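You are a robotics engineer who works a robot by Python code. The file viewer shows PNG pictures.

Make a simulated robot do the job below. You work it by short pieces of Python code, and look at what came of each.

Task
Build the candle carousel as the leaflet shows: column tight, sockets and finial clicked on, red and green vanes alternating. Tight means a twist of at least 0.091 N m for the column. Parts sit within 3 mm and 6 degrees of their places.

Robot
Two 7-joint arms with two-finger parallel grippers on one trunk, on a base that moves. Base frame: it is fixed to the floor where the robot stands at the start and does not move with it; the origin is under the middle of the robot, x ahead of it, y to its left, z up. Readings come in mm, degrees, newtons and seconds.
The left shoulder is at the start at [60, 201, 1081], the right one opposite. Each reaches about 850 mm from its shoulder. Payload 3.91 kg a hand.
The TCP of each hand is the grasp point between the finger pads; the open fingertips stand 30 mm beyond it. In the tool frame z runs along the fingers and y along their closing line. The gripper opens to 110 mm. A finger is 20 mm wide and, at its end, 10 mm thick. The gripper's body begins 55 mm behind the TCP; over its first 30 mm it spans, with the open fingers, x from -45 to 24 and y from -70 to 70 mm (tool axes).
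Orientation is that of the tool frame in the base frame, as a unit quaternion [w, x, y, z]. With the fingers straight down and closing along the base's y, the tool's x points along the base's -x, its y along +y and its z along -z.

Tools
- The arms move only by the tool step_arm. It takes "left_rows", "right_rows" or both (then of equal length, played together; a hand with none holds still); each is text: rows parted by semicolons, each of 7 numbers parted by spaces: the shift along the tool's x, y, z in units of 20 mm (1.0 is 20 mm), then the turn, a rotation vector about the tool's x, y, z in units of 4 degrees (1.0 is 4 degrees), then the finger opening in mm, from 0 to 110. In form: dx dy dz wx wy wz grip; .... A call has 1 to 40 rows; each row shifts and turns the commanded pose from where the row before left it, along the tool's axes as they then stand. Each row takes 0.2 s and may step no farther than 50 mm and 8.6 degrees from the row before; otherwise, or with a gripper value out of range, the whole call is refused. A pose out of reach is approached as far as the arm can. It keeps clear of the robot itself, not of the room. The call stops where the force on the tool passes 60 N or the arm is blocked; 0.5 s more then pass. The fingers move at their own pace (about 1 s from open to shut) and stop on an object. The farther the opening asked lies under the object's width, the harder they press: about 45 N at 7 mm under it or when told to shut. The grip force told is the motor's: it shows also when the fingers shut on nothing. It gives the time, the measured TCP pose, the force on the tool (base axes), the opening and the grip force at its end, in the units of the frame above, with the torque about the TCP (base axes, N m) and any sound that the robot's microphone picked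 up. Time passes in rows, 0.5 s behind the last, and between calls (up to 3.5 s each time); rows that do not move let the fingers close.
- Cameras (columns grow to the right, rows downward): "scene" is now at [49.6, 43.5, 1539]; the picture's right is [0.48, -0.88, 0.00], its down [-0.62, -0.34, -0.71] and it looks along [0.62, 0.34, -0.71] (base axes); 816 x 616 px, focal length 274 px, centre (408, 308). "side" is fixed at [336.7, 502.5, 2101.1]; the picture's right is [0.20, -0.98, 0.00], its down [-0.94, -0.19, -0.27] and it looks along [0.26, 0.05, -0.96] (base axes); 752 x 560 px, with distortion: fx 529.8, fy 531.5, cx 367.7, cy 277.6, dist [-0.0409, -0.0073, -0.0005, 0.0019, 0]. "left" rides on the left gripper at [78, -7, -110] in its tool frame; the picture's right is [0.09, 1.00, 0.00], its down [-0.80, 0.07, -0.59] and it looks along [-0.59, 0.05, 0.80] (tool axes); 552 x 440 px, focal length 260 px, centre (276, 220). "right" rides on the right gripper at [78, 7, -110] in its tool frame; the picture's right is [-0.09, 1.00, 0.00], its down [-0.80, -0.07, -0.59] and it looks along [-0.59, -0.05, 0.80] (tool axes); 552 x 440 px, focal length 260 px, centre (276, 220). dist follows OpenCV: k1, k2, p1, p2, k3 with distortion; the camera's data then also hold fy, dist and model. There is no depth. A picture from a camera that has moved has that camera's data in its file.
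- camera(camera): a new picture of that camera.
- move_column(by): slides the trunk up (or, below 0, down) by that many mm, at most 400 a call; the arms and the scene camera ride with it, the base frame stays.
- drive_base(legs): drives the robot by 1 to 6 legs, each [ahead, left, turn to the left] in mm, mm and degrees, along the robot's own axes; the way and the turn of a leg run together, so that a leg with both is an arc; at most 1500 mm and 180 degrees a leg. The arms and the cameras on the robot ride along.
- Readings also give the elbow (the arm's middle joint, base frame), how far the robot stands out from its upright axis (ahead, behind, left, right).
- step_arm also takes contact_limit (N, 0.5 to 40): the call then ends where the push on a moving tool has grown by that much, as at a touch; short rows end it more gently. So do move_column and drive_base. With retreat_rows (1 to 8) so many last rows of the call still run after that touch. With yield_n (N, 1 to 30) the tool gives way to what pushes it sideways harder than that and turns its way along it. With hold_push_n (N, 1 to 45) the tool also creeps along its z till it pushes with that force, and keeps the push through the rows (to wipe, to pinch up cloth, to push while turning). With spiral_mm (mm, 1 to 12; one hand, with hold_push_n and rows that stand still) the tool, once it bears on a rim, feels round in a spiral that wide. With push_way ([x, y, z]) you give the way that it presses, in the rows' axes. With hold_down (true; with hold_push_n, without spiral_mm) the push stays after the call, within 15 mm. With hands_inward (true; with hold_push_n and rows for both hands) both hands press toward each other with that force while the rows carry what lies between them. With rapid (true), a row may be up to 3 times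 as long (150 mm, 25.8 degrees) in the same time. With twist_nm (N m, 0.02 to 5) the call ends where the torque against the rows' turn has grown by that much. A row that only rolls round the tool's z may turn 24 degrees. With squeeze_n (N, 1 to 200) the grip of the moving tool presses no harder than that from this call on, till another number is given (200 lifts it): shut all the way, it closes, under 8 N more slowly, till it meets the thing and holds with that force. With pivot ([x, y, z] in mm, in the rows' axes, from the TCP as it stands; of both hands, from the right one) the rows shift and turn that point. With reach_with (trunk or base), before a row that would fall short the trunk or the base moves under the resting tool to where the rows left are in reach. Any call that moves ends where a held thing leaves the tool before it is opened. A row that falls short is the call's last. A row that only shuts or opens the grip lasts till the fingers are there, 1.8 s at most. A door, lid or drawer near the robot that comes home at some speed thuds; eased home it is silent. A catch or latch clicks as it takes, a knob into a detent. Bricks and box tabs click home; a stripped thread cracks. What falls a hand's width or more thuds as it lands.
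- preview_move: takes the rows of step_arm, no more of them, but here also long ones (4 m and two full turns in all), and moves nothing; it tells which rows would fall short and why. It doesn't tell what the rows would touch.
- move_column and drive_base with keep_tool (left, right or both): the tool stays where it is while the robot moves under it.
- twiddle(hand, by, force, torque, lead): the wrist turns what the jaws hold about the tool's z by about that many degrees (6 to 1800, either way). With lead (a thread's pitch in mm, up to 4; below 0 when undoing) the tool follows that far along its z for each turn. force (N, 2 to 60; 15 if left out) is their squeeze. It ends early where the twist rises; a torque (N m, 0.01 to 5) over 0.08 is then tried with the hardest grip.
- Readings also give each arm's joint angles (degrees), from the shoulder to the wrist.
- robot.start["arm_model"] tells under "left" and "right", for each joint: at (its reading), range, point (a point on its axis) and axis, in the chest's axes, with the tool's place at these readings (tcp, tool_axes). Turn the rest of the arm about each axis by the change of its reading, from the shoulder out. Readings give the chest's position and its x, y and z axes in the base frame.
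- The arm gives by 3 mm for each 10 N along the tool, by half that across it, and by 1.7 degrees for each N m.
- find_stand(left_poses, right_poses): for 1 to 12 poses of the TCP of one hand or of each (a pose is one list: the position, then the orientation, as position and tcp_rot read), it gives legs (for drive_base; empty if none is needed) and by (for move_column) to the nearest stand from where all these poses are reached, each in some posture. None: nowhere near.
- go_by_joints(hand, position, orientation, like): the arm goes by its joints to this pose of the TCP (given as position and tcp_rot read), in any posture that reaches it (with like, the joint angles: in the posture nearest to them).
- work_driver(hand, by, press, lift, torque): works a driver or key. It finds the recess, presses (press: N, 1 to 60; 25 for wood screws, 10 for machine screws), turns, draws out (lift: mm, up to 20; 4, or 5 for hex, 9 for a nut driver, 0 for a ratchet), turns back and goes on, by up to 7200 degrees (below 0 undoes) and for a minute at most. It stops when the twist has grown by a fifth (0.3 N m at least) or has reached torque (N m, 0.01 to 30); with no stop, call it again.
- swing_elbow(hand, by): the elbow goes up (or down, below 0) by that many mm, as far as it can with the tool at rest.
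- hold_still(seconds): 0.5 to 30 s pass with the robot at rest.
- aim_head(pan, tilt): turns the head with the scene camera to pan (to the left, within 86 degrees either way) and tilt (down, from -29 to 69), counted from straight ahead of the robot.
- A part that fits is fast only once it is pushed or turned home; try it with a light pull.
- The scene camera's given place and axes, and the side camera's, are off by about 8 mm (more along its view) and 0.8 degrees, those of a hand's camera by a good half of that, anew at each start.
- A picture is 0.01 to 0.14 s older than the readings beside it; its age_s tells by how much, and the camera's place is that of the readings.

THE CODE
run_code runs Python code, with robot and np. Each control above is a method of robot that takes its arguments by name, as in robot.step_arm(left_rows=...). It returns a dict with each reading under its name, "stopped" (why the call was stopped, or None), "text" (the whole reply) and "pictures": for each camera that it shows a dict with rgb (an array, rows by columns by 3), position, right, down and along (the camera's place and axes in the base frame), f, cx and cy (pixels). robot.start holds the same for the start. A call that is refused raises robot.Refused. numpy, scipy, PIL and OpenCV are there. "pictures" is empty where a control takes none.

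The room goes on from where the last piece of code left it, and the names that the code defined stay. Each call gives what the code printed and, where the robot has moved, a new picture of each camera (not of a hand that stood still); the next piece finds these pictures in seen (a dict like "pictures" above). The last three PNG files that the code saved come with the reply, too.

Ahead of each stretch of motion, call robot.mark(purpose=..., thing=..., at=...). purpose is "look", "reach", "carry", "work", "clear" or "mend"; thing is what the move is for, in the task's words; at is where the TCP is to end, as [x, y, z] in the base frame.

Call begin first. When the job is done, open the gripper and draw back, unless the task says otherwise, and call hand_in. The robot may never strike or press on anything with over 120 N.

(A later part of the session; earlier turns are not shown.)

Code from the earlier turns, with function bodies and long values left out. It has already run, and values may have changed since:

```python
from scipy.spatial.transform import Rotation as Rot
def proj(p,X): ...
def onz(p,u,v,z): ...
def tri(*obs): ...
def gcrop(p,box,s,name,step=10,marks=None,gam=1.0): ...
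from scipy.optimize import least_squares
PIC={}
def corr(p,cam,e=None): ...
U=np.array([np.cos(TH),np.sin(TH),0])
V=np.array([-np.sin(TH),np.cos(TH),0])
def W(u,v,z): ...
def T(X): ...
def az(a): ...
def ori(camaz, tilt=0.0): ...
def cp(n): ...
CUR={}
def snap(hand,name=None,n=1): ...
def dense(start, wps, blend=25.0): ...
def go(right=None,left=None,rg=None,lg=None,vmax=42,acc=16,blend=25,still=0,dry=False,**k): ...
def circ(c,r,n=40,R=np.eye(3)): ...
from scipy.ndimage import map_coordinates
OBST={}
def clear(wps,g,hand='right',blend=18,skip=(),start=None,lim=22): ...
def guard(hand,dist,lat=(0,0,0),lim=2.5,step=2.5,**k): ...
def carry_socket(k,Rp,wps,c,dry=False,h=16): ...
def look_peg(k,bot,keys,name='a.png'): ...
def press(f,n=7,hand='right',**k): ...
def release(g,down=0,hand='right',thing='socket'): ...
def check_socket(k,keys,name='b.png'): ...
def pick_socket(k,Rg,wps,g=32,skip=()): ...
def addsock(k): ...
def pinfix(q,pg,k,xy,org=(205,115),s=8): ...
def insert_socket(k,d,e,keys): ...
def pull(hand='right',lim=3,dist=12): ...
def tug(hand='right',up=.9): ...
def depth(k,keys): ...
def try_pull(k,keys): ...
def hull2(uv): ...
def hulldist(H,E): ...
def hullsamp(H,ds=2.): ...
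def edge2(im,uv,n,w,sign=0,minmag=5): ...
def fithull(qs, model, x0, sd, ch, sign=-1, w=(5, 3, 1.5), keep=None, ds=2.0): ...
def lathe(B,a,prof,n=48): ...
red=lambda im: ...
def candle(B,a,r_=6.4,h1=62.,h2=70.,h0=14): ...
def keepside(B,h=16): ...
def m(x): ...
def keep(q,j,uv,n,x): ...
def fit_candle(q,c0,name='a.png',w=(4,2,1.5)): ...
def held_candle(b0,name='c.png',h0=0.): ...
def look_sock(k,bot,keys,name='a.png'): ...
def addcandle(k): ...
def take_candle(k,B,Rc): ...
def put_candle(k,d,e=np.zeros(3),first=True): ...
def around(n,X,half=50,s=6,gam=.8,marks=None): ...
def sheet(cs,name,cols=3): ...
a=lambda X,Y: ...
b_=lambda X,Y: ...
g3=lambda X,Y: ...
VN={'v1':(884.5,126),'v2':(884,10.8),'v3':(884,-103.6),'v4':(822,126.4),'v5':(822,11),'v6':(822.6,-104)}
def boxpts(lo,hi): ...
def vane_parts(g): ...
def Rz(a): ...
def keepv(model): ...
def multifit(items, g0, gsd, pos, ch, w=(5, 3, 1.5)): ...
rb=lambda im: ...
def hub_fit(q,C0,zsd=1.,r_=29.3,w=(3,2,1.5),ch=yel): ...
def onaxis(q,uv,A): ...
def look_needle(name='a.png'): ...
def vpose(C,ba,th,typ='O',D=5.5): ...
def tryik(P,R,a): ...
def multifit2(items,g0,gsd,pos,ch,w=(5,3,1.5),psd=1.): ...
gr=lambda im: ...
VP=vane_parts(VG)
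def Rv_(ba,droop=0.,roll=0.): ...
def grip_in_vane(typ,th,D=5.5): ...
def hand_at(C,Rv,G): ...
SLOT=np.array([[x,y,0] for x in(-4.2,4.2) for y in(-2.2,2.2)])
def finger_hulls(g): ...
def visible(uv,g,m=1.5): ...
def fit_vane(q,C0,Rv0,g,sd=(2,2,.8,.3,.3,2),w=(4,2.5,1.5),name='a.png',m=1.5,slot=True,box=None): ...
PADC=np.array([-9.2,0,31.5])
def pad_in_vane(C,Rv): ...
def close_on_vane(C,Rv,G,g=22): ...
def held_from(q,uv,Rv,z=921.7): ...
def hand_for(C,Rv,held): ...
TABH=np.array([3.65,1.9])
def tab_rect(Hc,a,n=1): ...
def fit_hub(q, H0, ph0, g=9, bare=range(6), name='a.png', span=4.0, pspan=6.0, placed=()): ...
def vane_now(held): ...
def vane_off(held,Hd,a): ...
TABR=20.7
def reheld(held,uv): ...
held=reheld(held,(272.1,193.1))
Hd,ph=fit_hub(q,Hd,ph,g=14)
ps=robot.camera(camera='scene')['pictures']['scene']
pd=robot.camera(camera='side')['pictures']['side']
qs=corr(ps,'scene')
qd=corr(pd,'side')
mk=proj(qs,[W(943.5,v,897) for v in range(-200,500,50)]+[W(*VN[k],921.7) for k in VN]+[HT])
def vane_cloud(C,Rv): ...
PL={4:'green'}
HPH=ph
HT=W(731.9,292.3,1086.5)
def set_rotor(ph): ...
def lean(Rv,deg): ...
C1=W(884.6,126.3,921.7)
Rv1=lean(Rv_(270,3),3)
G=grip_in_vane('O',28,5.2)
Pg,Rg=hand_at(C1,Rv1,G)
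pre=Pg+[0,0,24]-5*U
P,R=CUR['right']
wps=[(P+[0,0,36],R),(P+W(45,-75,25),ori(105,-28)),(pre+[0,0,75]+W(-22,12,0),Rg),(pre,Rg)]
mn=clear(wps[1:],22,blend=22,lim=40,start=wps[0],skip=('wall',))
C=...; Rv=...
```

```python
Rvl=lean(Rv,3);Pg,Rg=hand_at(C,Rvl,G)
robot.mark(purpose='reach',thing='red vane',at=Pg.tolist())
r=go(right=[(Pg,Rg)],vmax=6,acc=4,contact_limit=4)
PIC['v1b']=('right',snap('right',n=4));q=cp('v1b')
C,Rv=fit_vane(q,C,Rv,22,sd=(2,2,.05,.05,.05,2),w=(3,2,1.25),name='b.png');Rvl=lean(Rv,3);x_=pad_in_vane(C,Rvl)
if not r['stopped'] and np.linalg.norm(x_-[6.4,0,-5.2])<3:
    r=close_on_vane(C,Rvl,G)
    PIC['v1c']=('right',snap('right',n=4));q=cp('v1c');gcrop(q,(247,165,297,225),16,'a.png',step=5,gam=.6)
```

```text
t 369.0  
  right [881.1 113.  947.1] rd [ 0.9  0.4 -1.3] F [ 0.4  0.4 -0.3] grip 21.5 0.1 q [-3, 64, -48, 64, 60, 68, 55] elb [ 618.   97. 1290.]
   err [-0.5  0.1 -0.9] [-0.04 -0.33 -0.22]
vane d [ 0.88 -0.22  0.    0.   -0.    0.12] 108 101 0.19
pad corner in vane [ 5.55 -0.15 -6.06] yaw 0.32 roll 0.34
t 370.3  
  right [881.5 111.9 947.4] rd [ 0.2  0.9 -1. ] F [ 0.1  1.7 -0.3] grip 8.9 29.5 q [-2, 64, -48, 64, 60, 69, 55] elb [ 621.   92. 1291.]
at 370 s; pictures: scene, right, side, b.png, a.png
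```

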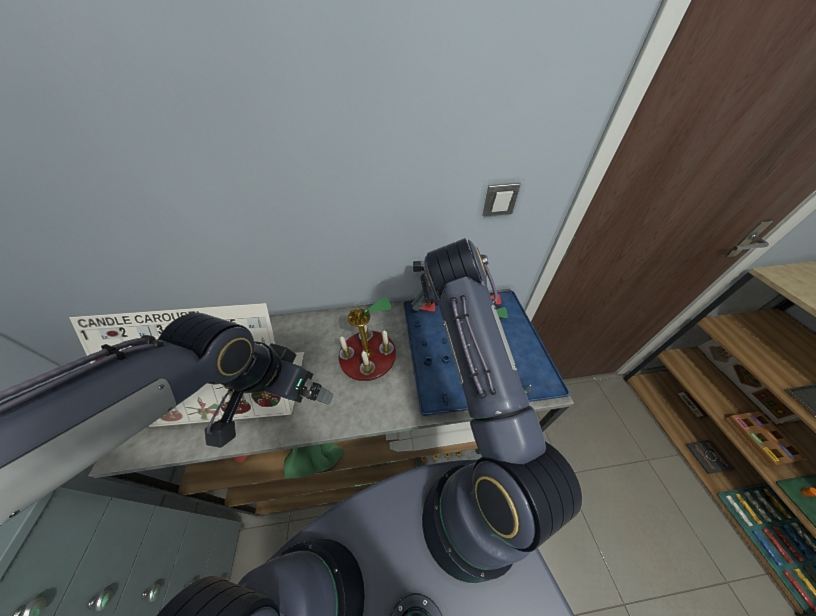

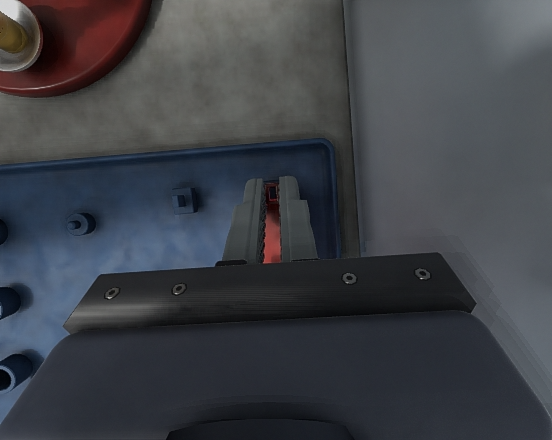

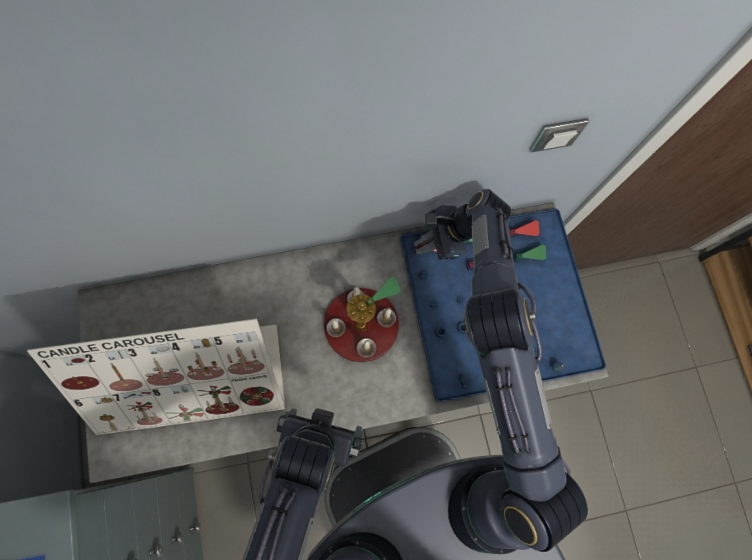

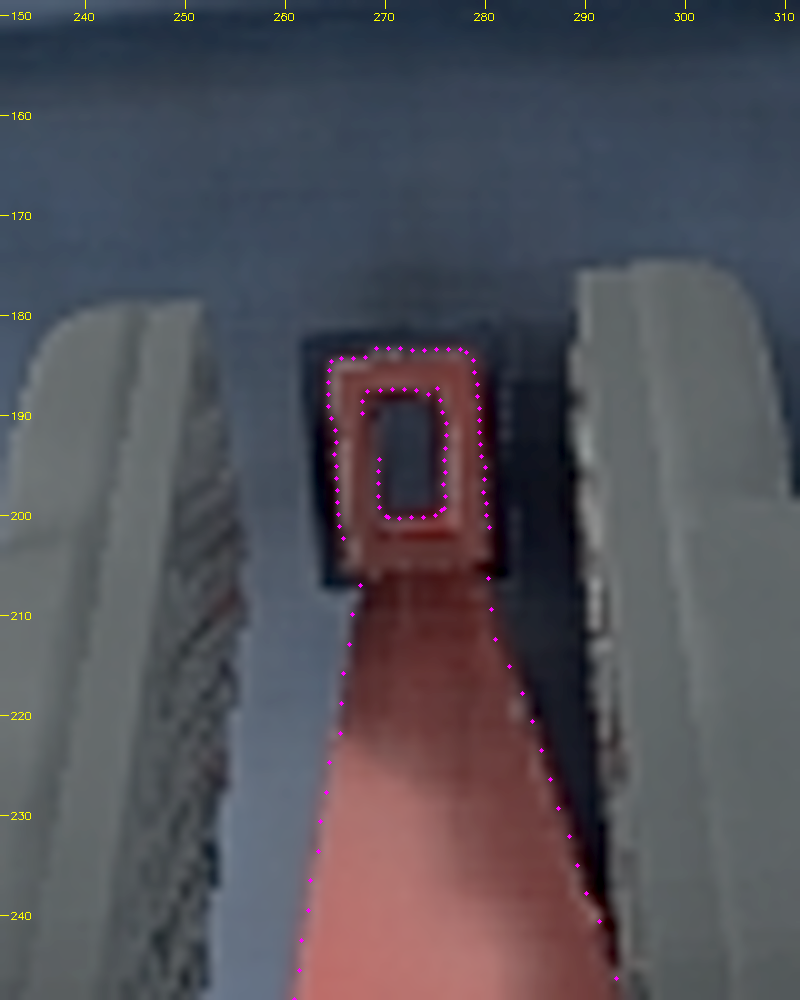

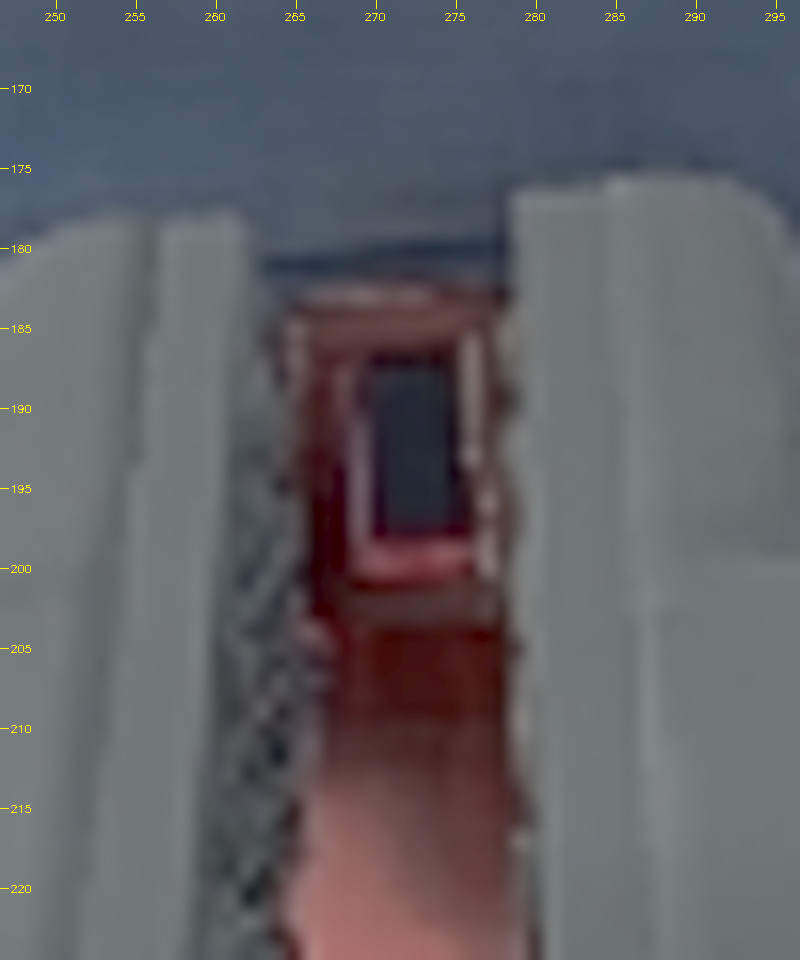

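```python
def carried_clear(wps,held,blend=22,lim=25,skip=()):
    t_,P_,Q_=dense(CUR['right'],wps,blend);Rs=Rot.from_quat(Q_).as_matrix();best={}
    for i in list(range(0,len(t_),6))+[len(t_)-1]:
        cl=vane_cloud(P_[i]+Rs[i]@held[0],Rs[i]@held[1])
        for n,pts in OBST.items():
            if n in skip: continue
            if n=='wall': dmin=951-(T(cl[:,:3])[:,0]+cl[:,3]).max()
            else: dmin=(np.linalg.norm(cl[:,None,:3]-pts[None,:,:3],axis=2)-cl[:,None,3]-pts[None,:,3]).min()
            if dmin<best.get(n,(1e9,))[0]: best[n]=(round(float(dmin),1),round(i/len(t_),2))
    print('carried',{k:v for k,v in best.items() if v[0]<lim});return min(v[0] for v in best.values())
def fit_tabs(q,Hd,ph,bare,g=9,placed=(),span=1.6,pspan=3):
    L_=q['rgb'].astype(float)@[.4,.45,.15]
    occ=[hull2(proj(q,p@Rv_(ph+60*i,3).T+Hd+TABR*az(ph+60*i)+[0,0,.6])) for i in placed for p in VP[1:]]
    oks={}
    for i in bare:
        uv=proj(q,tab_rect(Hd,ph+60*i)[0]);ok=visible(uv,g,2.5)&~((uv[:,1]>176)&(np.abs(uv[:,0]-272)<14))
        if ok.any(): oks[i]=ok
    def score(p):
        s=0
        for i,ok in oks.items():
            X,N=tab_rect(Hd+W(p[0],p[1],0),ph+p[2]+60*i);X=X[ok];N=N[ok]
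            v=[map_coordinates(L_,np.atleast_2d(proj(q,X+k*N))[:,::-1].T,order=1) for k in(-.9,0,.9)]
            s+=np.sqrt(np.abs(v[0]-v[1])+np.abs(v[2]-v[1])+4).sum()
        return s
    gx=np.arange(-span,span+.01,.4);gp=np.arange(-pspan,pspan+.01,1.)
    Sg=np.array([[[score((a,b2,c_)) for c_ in gp] for b2 in gx] for a in gx])
    from scipy.ndimage import gaussian_filter
    Sg=gaussian_filter(Sg,.8,mode='nearest');i,j,k=np.unravel_index(Sg.argmax(),Sg.shape)
    def par(v,i): return 0 if i in(0,len(v)-1) else (v[i-1]-v[i+1])/(2*(v[i-1]-2*v[i]+v[i+1]))
    p=np.array([gx[i]+.4*par(Sg[:,j,k],i),gx[j]+.4*par(Sg[i,:,k],j),gp[k]+par(Sg[i,j],k)]);print('   tabs shift',p.round(2),'used',list(oks))
    return Hd+W(p[0],p[1],0),ph+p[2]
def look_hub(Hd,ph,i,name='a.png',g=9,span=4.,pspan=6.):
    p=snap('right',n=4);PIC['hl']=('right',p);q=corr(p,'right');H0=Hd.copy();H0[2]=1086.4
    Hr,ph=fit_hub(q,H0,ph,g,name=None,span=span,pspan=pspan,placed=list(PL));Hd,ph=fit_tabs(q,Hr,ph,range(6),g)
    u,v=proj(q,Hd).round().astype(int);u0,v0=min(u-47,250),min(v-47,170)
    gcrop(q,(u0,v0,max(u+47,295),max(v+47,212)),11,name,step=10,gam=.8,marks=np.vstack([proj(q,circ(Hr-[0,0,13.6],28.9,36))]+[proj(q,Hd+(np.array([[s*TABH[0]+TABR,t_*TABH[1],0] for s in(-1,1) for t_ in(-1,1)]))@Rz(ph+60*j).T) for j in range(6)]))
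    return Hd,ph,(vane_off(held,Hd,ph+60*i) if i is not None else None)
held=held_from(q,(272.2,193.0),lean(Rv_(270,3),3));OBST.pop('v1')
ti=3;ba=HPH+60*ti
Ph,Rh=hand_for(HT+TABR*az(ba)+[0,0,26],Rv_(ba),held);P,R=CUR['right']
wps=[(P+[0,0,45]-1.2*U,R),(P+W(-45,15,170),ori(85,-29)),(Ph+[0,0,30]+35*az(290),ori(62,-28)),(Ph,Rh)]
mn=clear(wps,9,blend=25,lim=30,skip=('wall',));m2=carried_clear(wps,held,25);go(right=wps,dry=True)
if mn>10 and m2>8:
    robot.mark(purpose='carry',thing='red vane',at=Ph.tolist())
    r=go(right=wps,vmax=32,acc=8,still=2)
    Hd,ph,d=look_hub(HT,HPH,ti)
```

```text
held C [-1.01  0.05 29.38]
clear {'column': (26.7, 'finger+1', 1.0), 'hub': (15.7, 'finger+1', 1.0), 't4': (25.8, 'finger+1', 1.0)}
carried {'column': (17.2, 1.0), 'hub': (11.6, 1.0), 't4': (19.3, 1.0)}
11 rows; every row is in reach
t 374.6  {'right_mean force': [-0.31, 0.01, -0.04]}
  right [ 714.1  266.4 1137.9] rd [-0.2  0.2 -1.7] F [0.2 0.1 0.4] grip 8.9 28.6 q [-67, 42, -76, 103, 51, 51, 111] elb [ 377.  186. 1456.]
   err [ 1.6  1.5 -1. ] [-0.28  0.06  0.  ]
hub [ 732.59  292.99 1086.42] rim 75 72 phase 53.75 score 222 127
   tabs shift [-0.43 -0.71  0.24] used [0, 1, 2, 4, 5]
   tab from block foot: out 1.87 side -0.59 down 11.03; roll 0.1 droop -0.3 yaw 0.8
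at 375 s; pictures: scene, right, side, a.png
```

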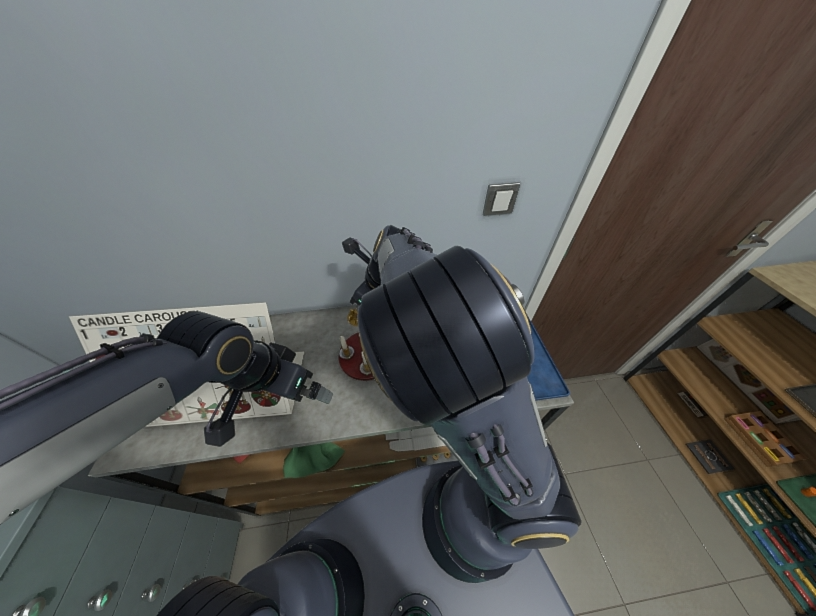

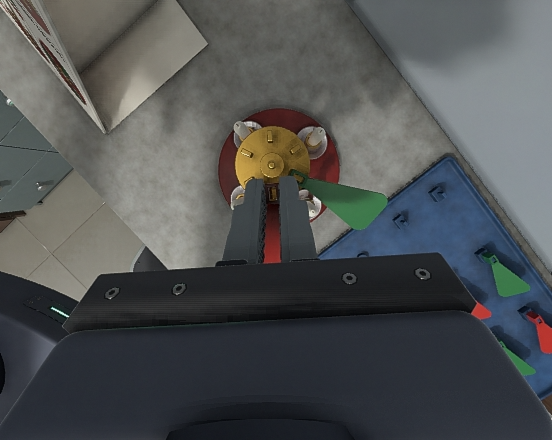

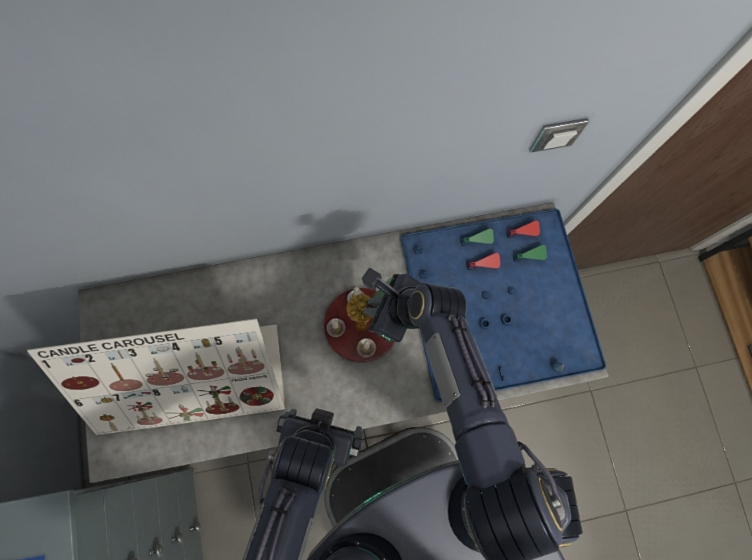

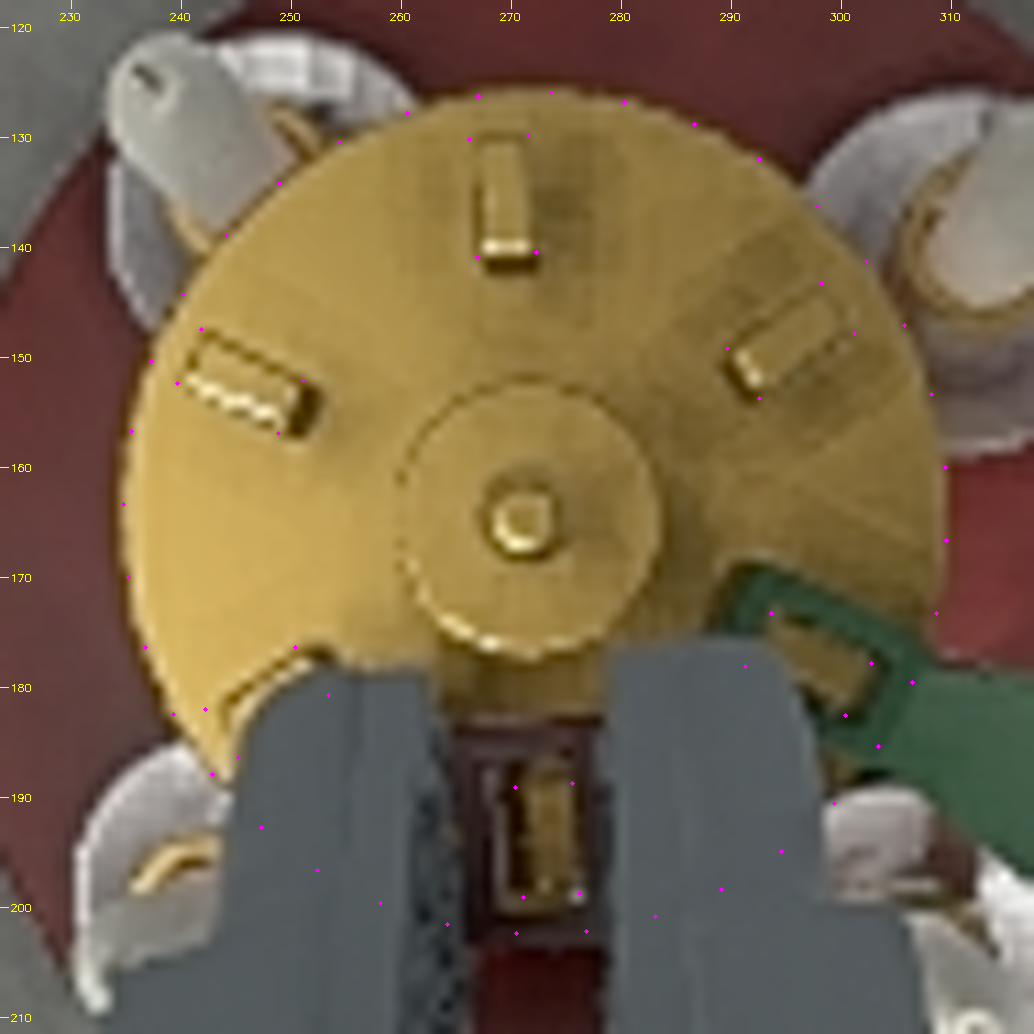

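```python
def to_above(Hd,ph,ti,h=3.5,thing='vane'):
    a=ph+60*ti;Ph,Rh=hand_for(Hd+TABR*az(a)+[0,0,14+h],Rv_(a),held)
    robot.mark(purpose='carry',thing=thing,at=(Ph-[0,0,14+h]).tolist())
    r=go(right=[(Ph,Rh)],vmax=8,acc=4,still=2);return look_hub(Hd,ph,ti,'a.png',pspan=3)
def seat(Hd,ph,d,ti,k=.6):
    r=guard('right',-d[2]+13.4+5,lat=[d[0]*k,d[1]*k,0],lim=3,step=2);return look_hub(Hd,ph,ti,'b.png',pspan=5)
Hd,ph,d=to_above(Hd,ph,ti,thing='red vane')
if np.hypot(*d[:2])<.9: Hd,ph,d=seat(Hd,ph,d,ti)
```

```text
t 375.5  {'right_mean force': [0.26, 0.33, -0.22]}
  right [ 711.3  264.  1131.2] rd [-0.3  3.  -1.4] F [-0.1 -0.2 -0.3] grip 8.9 29.4 q [-67, 42, -75, 105, 53, 49, 110] elb [ 376.  180. 1451.]
   err [-1.1 -1.1  0.9] [0.26 0.01 0.26]
hub [ 732.17  292.26 1087.34] rim 74 68 phase 54.49156490482197 score 257 206
   tabs shift [-0.29 -1.13 -0.2 ] used [0, 1, 2, 4, 5]
   tab from block foot: out -0.29 side 0.97 down 3.50; roll -0.2 droop 0.2 yaw -0.0
at 376 s; pictures: scene, right, side, a.png
```

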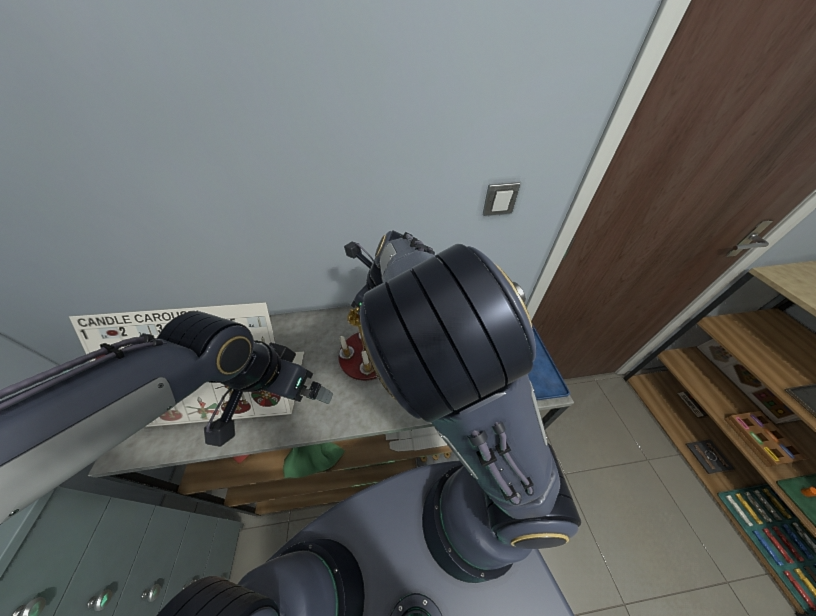

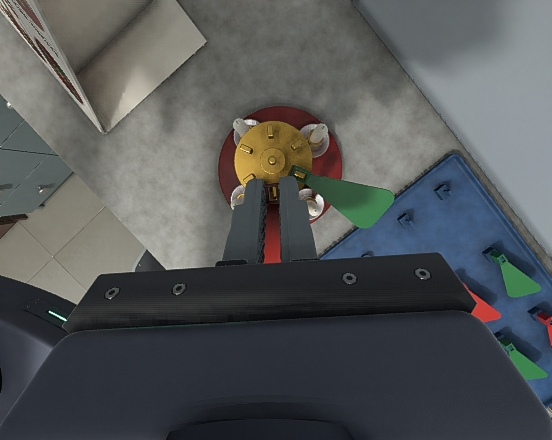

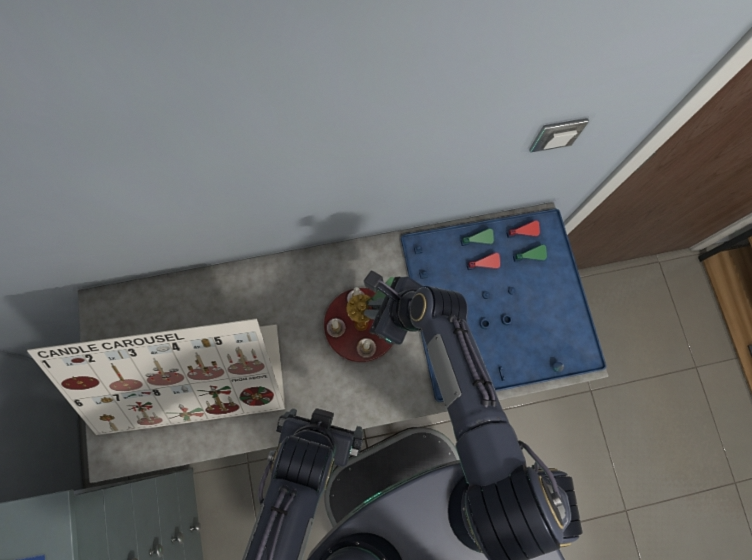

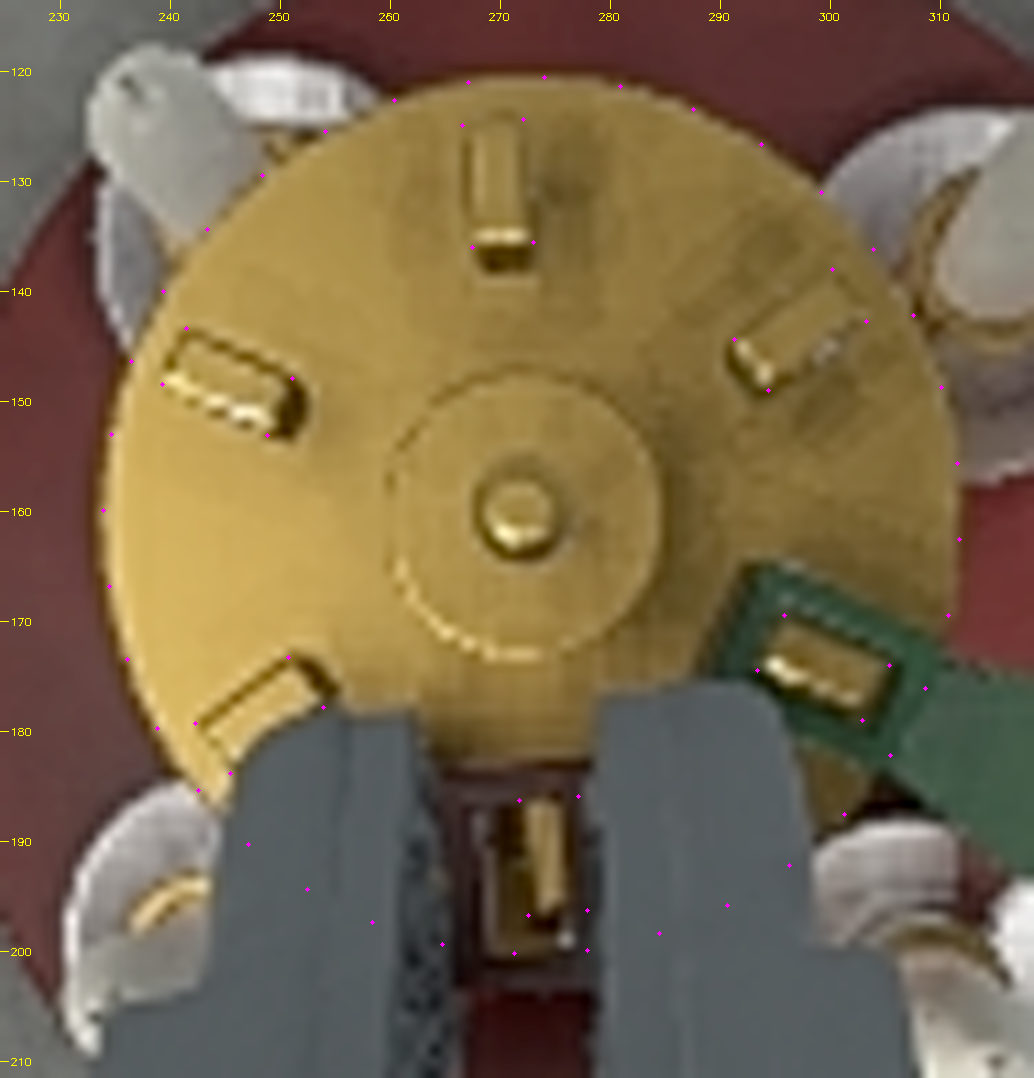

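```python
Hd,ph,d=seat(Hd,ph,d-.2*az(ph+60*ti),ti,k=.9)
```

```text
t 378.3 STOP stopped in row 11 (right hand): the force on the tool changed by as much as was asked; the commanded pose now  
  right [ 714.9  264.3 1112.5] rd [-1.4  1.  -1.4] F [0.  0.3 0.1] grip 8.9 29.0 q [-64, 42, -72, 106, 55, 46, 108] elb [ 386.  182. 1452.]
   sank 18.7 of 21.904193585773008
hub [ 734.09  292.43 1086.96] rim 79 72 phase 54.54513001409754 score 298 212
   tabs shift [-0.35 -0.99  0.31] used [0, 1, 2, 4, 5]
   tab from block foot: out 0.68 side -0.49 down -14.82; roll -0.0 droop 0.1 yaw -1.1
at 378 s; pictures: scene, right, side, b.png
```

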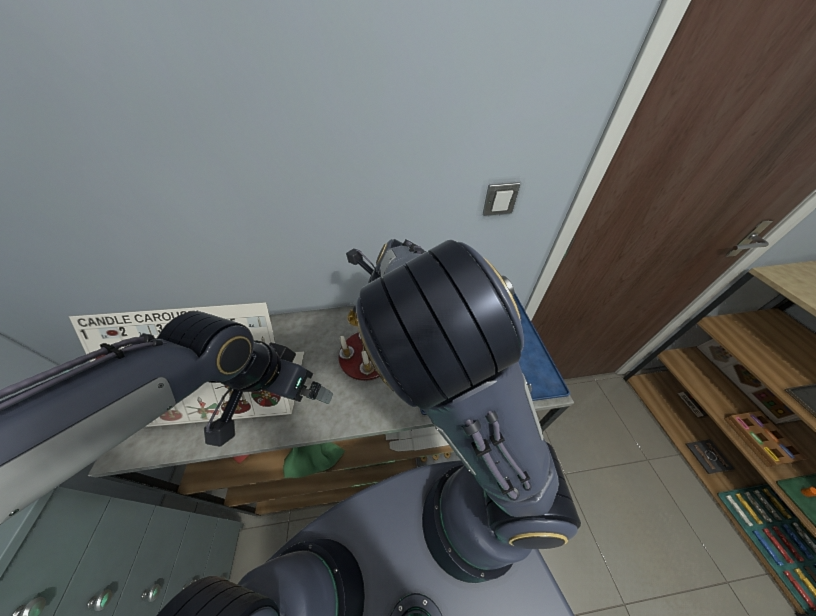

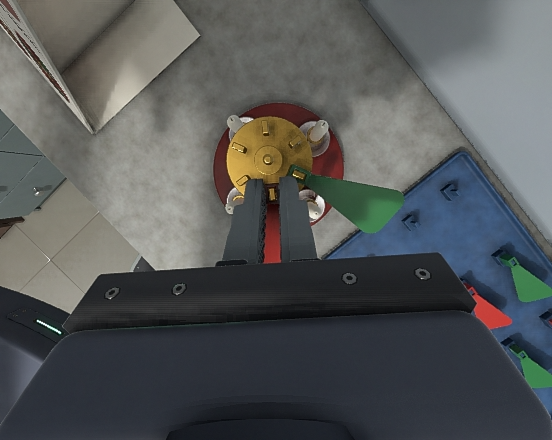

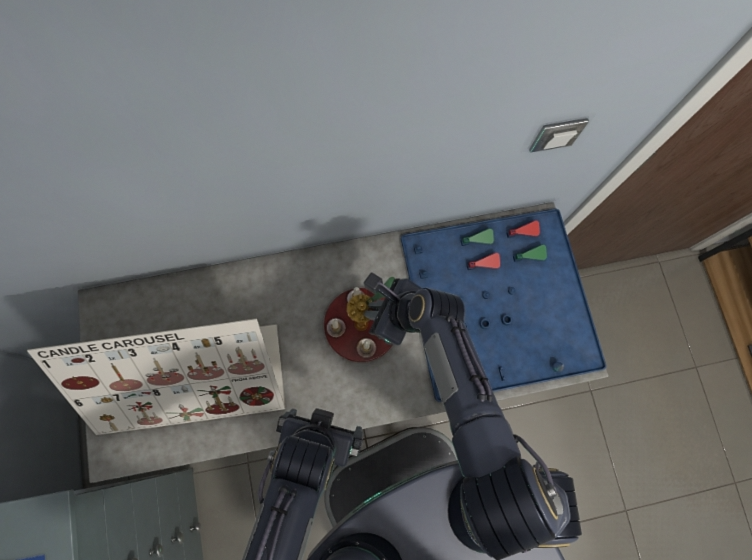

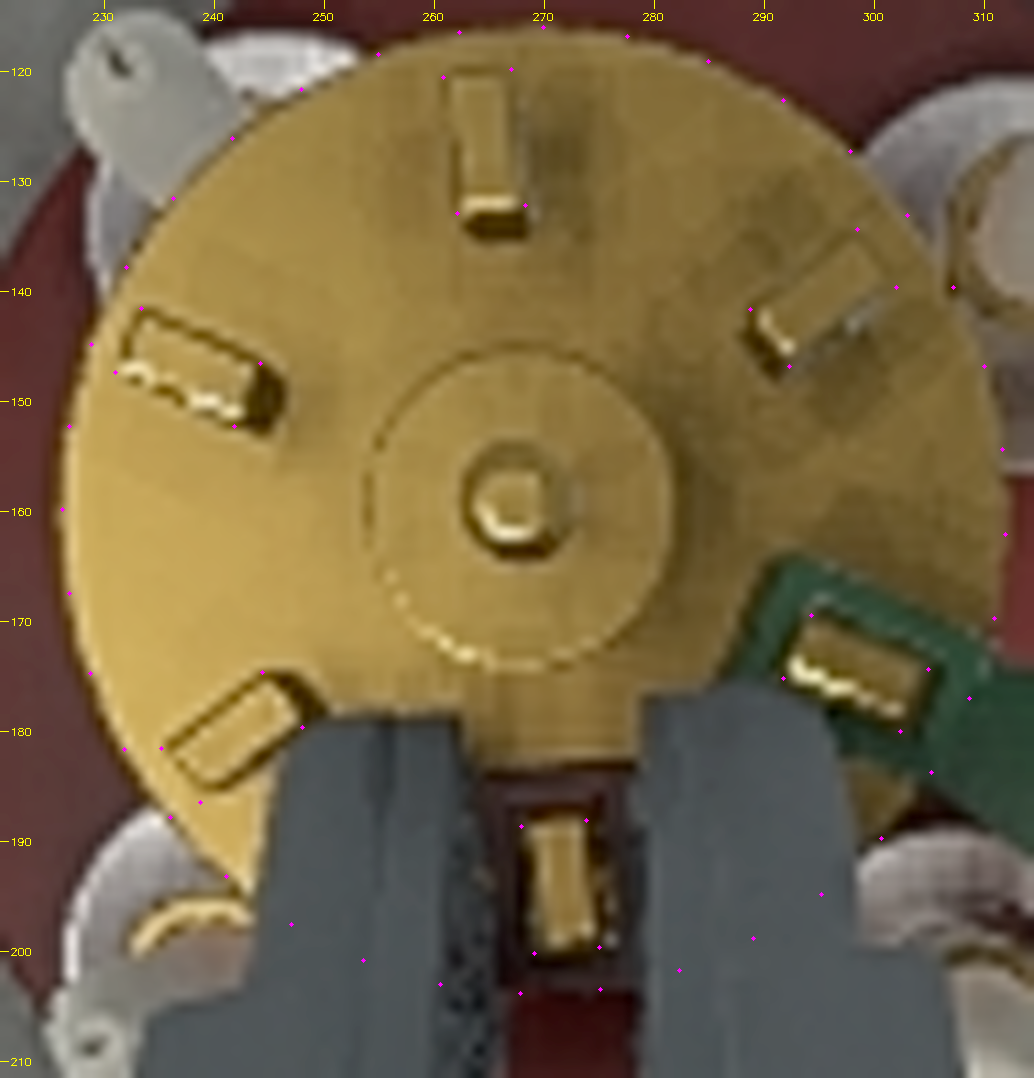

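```python
r=release(13,thing='red vane');PL[3]='red'
Hd,ph,_=look_hub(Hd,ph,None,'b.png',g=13);HPH=ph;set_rotor(ph)
def goto_vane(k,typ,th,D,mid,thing,g0=13):
    global G,ln,C1,pre
    ln=3 if VN[k][0]>850 else 0;C1=W(*VN[k],921.7)
    G=grip_in_vane(typ,th,D);Pg,Rg=hand_at(C1,lean(Rv_(270,3),ln),G);pre=Pg+[0,0,24]-(4*U if ln else 0)
    P,R=CUR['right'];wps=[(P+[0,0,40],R)]+mid+[(pre+[0,0,60]+W(-18,12,0),Rg),(pre,Rg)]
    mn=clear(wps[1:],22,blend=22,lim=40,start=wps[0],skip=('wall',));clear(wps,22,blend=22,lim=40,skip=[n for n in OBST if n!='wall']);go(right=wps,dry=True,blend=22)
    return wps,mn
def run_to_vane(wps,thing,g0=13):
    robot.mark(purpose='reach',thing=thing,at=pre.tolist())
    r=go(right=wps,rg=lambda i,n:g0 if i<3 else 22,blend=22,still=2,vmax=38,acc=10)
    q=corr(snap('right',n=4),'right');C,Rv=fit_vane(q,C1,Rv_(270,3),22,sd=(2,2,.05,.05,.05,2),w=(4,2,1.25));print(T(C));return C,Rv
wps,mn=goto_vane('v2','O',24.5,5.5,[(W(770,150,1140),ori(72,-28))],'green vane')
if mn>10: C,Rv=run_to_vane(wps,'green vane')
```

```text
t 379.0  {'right_mean force': [-0.18, 0.59, 1.06]}
  right [ 714.6  264.2 1112.1] rd [-1.4  1.1 -1.4] F [-0.3  1.8  0.4] grip 12.6 0.1 q [-64, 42, -72, 106, 55, 46, 108] elb [ 386.  182. 1452.]
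hub [ 734.34  292.51 1086.61] rim 75 70 phase 55.60718673953475 score 255 183
   tabs shift [-0.38 -1.22  0.26] used [0, 1, 2, 4, 5]
clear {'column': (38.9, 'finger-1', 0.0), 'hub': (27.8, 'finger-1', 0.01), 'v2': (20.7, 'finger+1', 1.0), 'v5': (37.3, 'finger-1', 1.0), 't4': (33.8, 'finger+1', 0.15), 't3': (29.7, 'finger-1', 0.09)}
clear {'wall': (6.8, 'body', 1.0)}
12 rows; every row is in reach
t 383.1  {'right_mean force': [0.23, 0.11, 0.09]}
  right [876.1  -0.5 971.5] rd [ 1.5  2.1 -0.5] F [-0.9  0.5 -0.4] grip 21.9 0.0 q [7, 59, -49, 59, 53, 76, 51] elb [ 621.   37. 1297.]
   err [-2.5  1.2 -0.5] [ 0.27 -0.14 -0.17]
vane d [-1.69  1.38  0.   -0.    0.   -2.3 ] 61 52 0.25
[885.38  12.48 921.79]
at 383 s; pictures: scene, right, side, b.png, a.png
```

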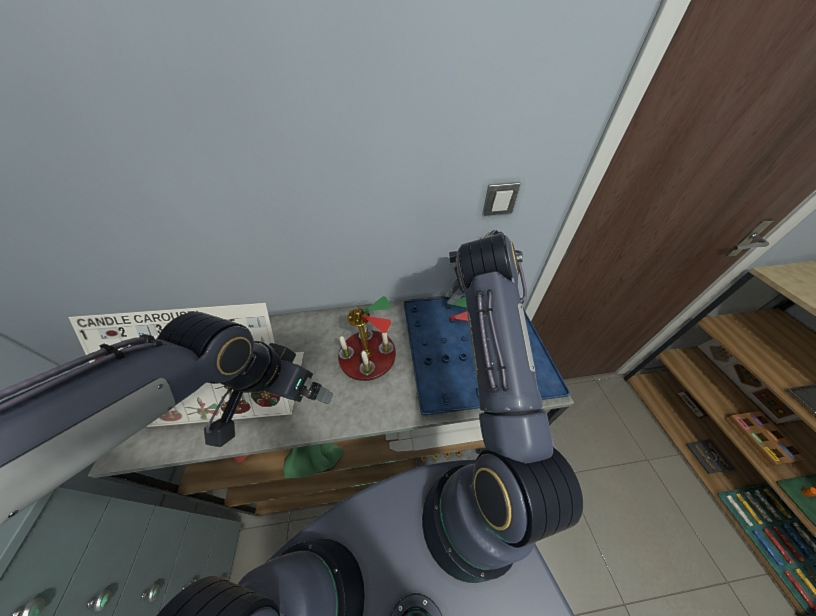

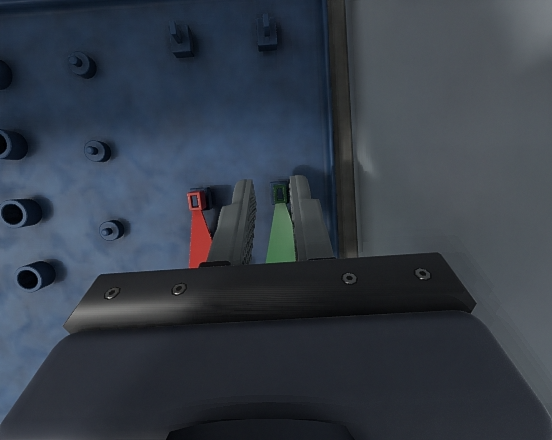

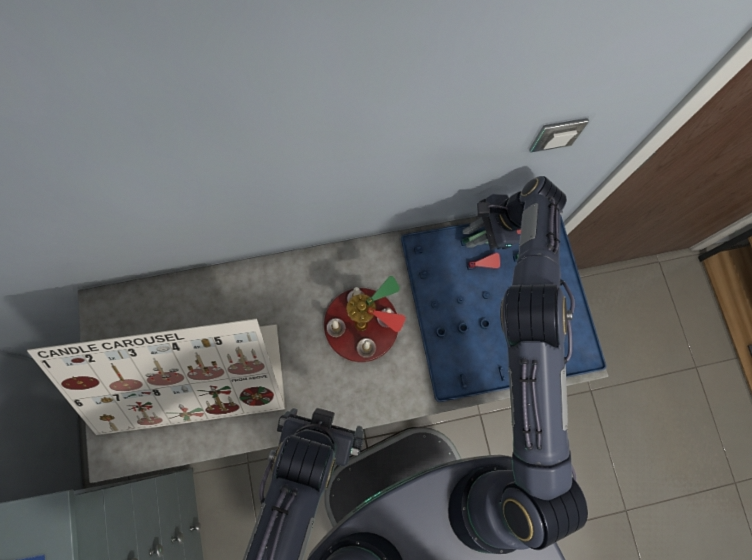

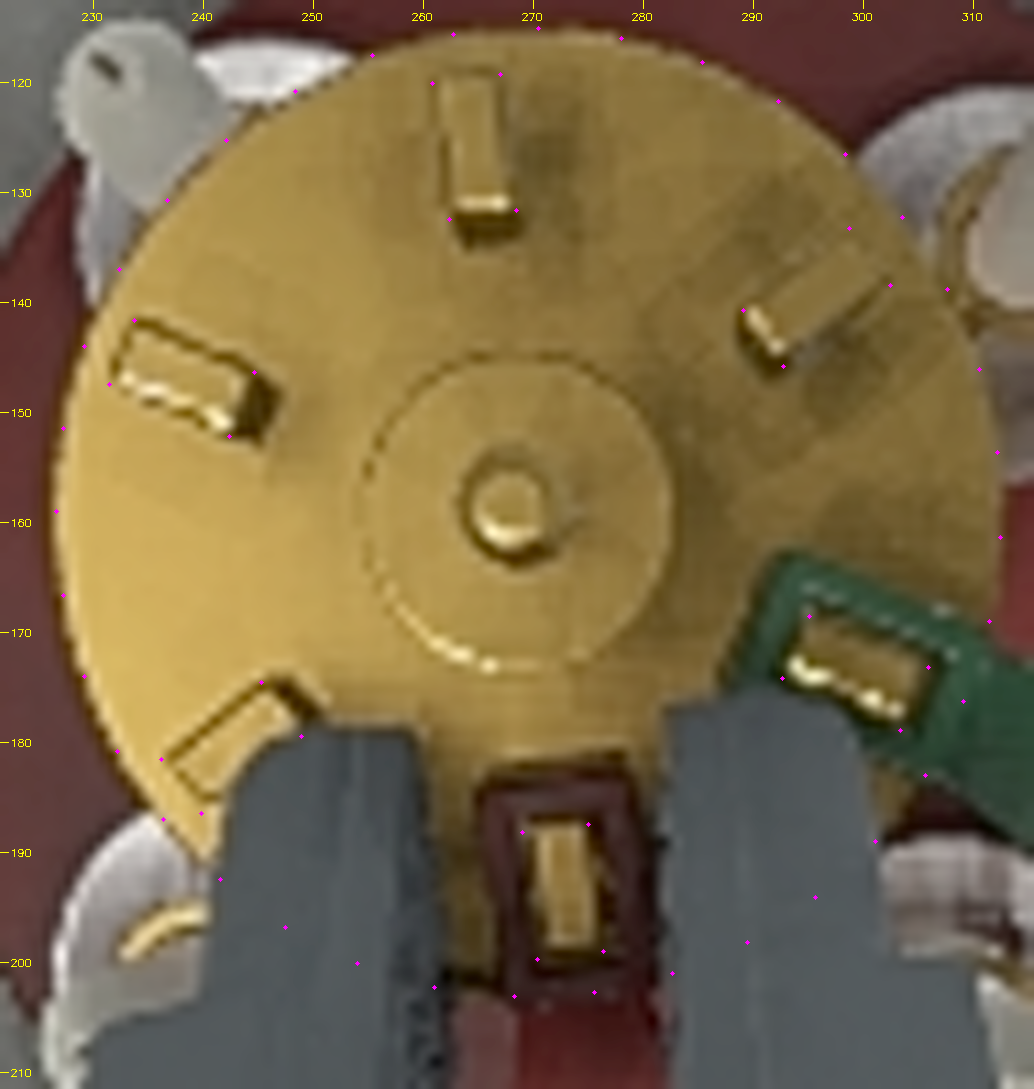

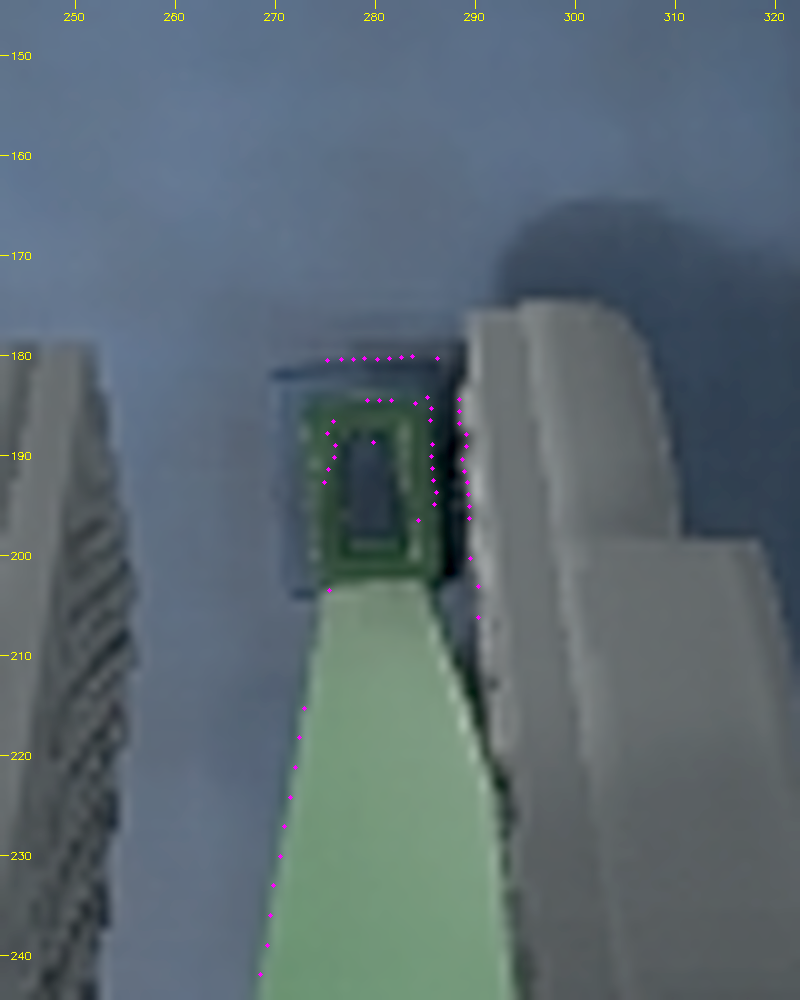

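```python
def fit_vane2(q,C0,Rv0,g,col,w=(5,3,2),name='a.png',uv0=None):
    if uv0 is not None: C0=onz(q,*uv0,C0[2])
    sd=np.array([2,2,1.]);y=np.zeros(3);I=q['rgb'].astype(float);im=((I[...,1] if col=='green' else I[...,0])-I[...,2])/(I.sum(2)+30)*300
    def pose(y): x=y*sd;return C0+Rv0@[x[0],x[1],0],Rot.from_rotvec([0,0,np.radians(x[2])]).as_matrix()@Rv0
    def M(y): C,Rv=pose(y);return [p@Rv.T+C for p in VP+[SLOT]]
    for ww in w:
        Ms=M(y);Es=[]
        for j in(0,1,2):
            if j==2 and ww>2: continue
            uv,nn=hullsamp(hull2(proj(q,Ms[j])),(1.2,3,1.2)[j]);ok=visible(uv,g,1.5)
            if j<2: ok&=hulldist(hull2(proj(q,Ms[1-j])),uv)>1.+ww/2
            E=edge2(im,uv[ok],nn[ok],ww,1 if j==2 else -1,2)[0]
            if len(E): Es.append((j,E))
        f=lambda y:np.concatenate([hulldist(hull2(proj(q,M(y)[j])),E) for j,E in Es])
        y=least_squares(lambda y:np.r_[f(y),y*.7],y,loss='soft_l1',f_scale=.6).x
    e=np.abs(f(y));C,Rv=pose(y);print('vane d',(y*sd).round(2),len(e),int((e<.7).sum()),'px',proj(q,C).round(1))
    if name:
        u,v=proj(q,C).round().astype(int);gcrop(q,(u-35,max(v-35,0),u+35,v+35),11,name,step=10,gam=.7,marks=np.vstack([proj(q,M(y)[0][1::2]),proj(q,M(y)[2])]+[E for j,E in Es if j==1]))
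    return C,Rv
def grab_vane(k,C,Rv,col):
    Rvl=lean(Rv,ln);Pg,Rg=hand_at(C,Rvl,G)
    robot.mark(purpose='reach',thing=col+' vane',at=Pg.tolist())
    P,R=CUR['right'];lat=(Pg-P)*[1,1,0]
    wps=[(P+lat*.9+[0,0,-11],Rg),(Pg,Rg)] if np.linalg.norm(lat)>3 else [(Pg,Rg)]
    r=go(right=wps,vmax=6,acc=4,blend=8,contact_limit=4) if ln else go(right=wps,vmax=10,acc=5,blend=8,still=2)
    q=corr(snap('right',n=4),'right')
    C,Rv=fit_vane2(q,C,Rv,22,col,name='b.png');Rvl=lean(Rv,ln);x_=pad_in_vane(C,Rvl)
    if not r['stopped'] and np.linalg.norm(x_-(G[0]+G[1]@PADC))<3:
        r=close_on_vane(C,Rvl,G)
        PIC[k+'c']=('right',snap('right',n=4));q=cp(k+'c');gcrop(q,(247,165,297,225),16,'c.png',step=5,gam=.6)
    return C,Rv
q=corr(snap('right',n=4),'right');C,Rv=fit_vane2(q,C1,Rv_(270,3),22,'green',uv0=(279.7,193.3));print(T(C))
if np.linalg.norm(proj(q,C)-[279.7,193.3])<1.2: C,Rv=grab_vane('v2',C,Rv,'green')
```

```text
vane d [ 0.59  0.12 -0.77] 91 69 px [279.9 194.1]
[883.19   9.9  921.67]
t 384.6  
  right [880.4  -2.2 950.6] rd [ 1.6  1.8 -2.5] F [ 0.6 -0.5  0.8] grip 21.9 0.1 q [8, 62, -50, 57, 55, 75, 51] elb [ 628.   40. 1279.]
   err [-1.2  0.4  2.6] [-0.25  0.07  0.02]
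vane d [-0.5  -1.85  0.78] 110 70 px [271.2 192.8]
pad corner in vane [ 6.54  0.64 -2.97] yaw 0.75 roll -0.03
t 385.9  
  right [882.   -2.5 947.8] rd [ 0.5  1.4 -1.2] F [ 0.4  0.8 -0.6] grip 8.7 28.9 q [8, 63, -50, 57, 55, 75, 51] elb [ 626.   41. 1275.]
at 386 s; pictures: scene, right, side, a.png, b.png, c.png
```

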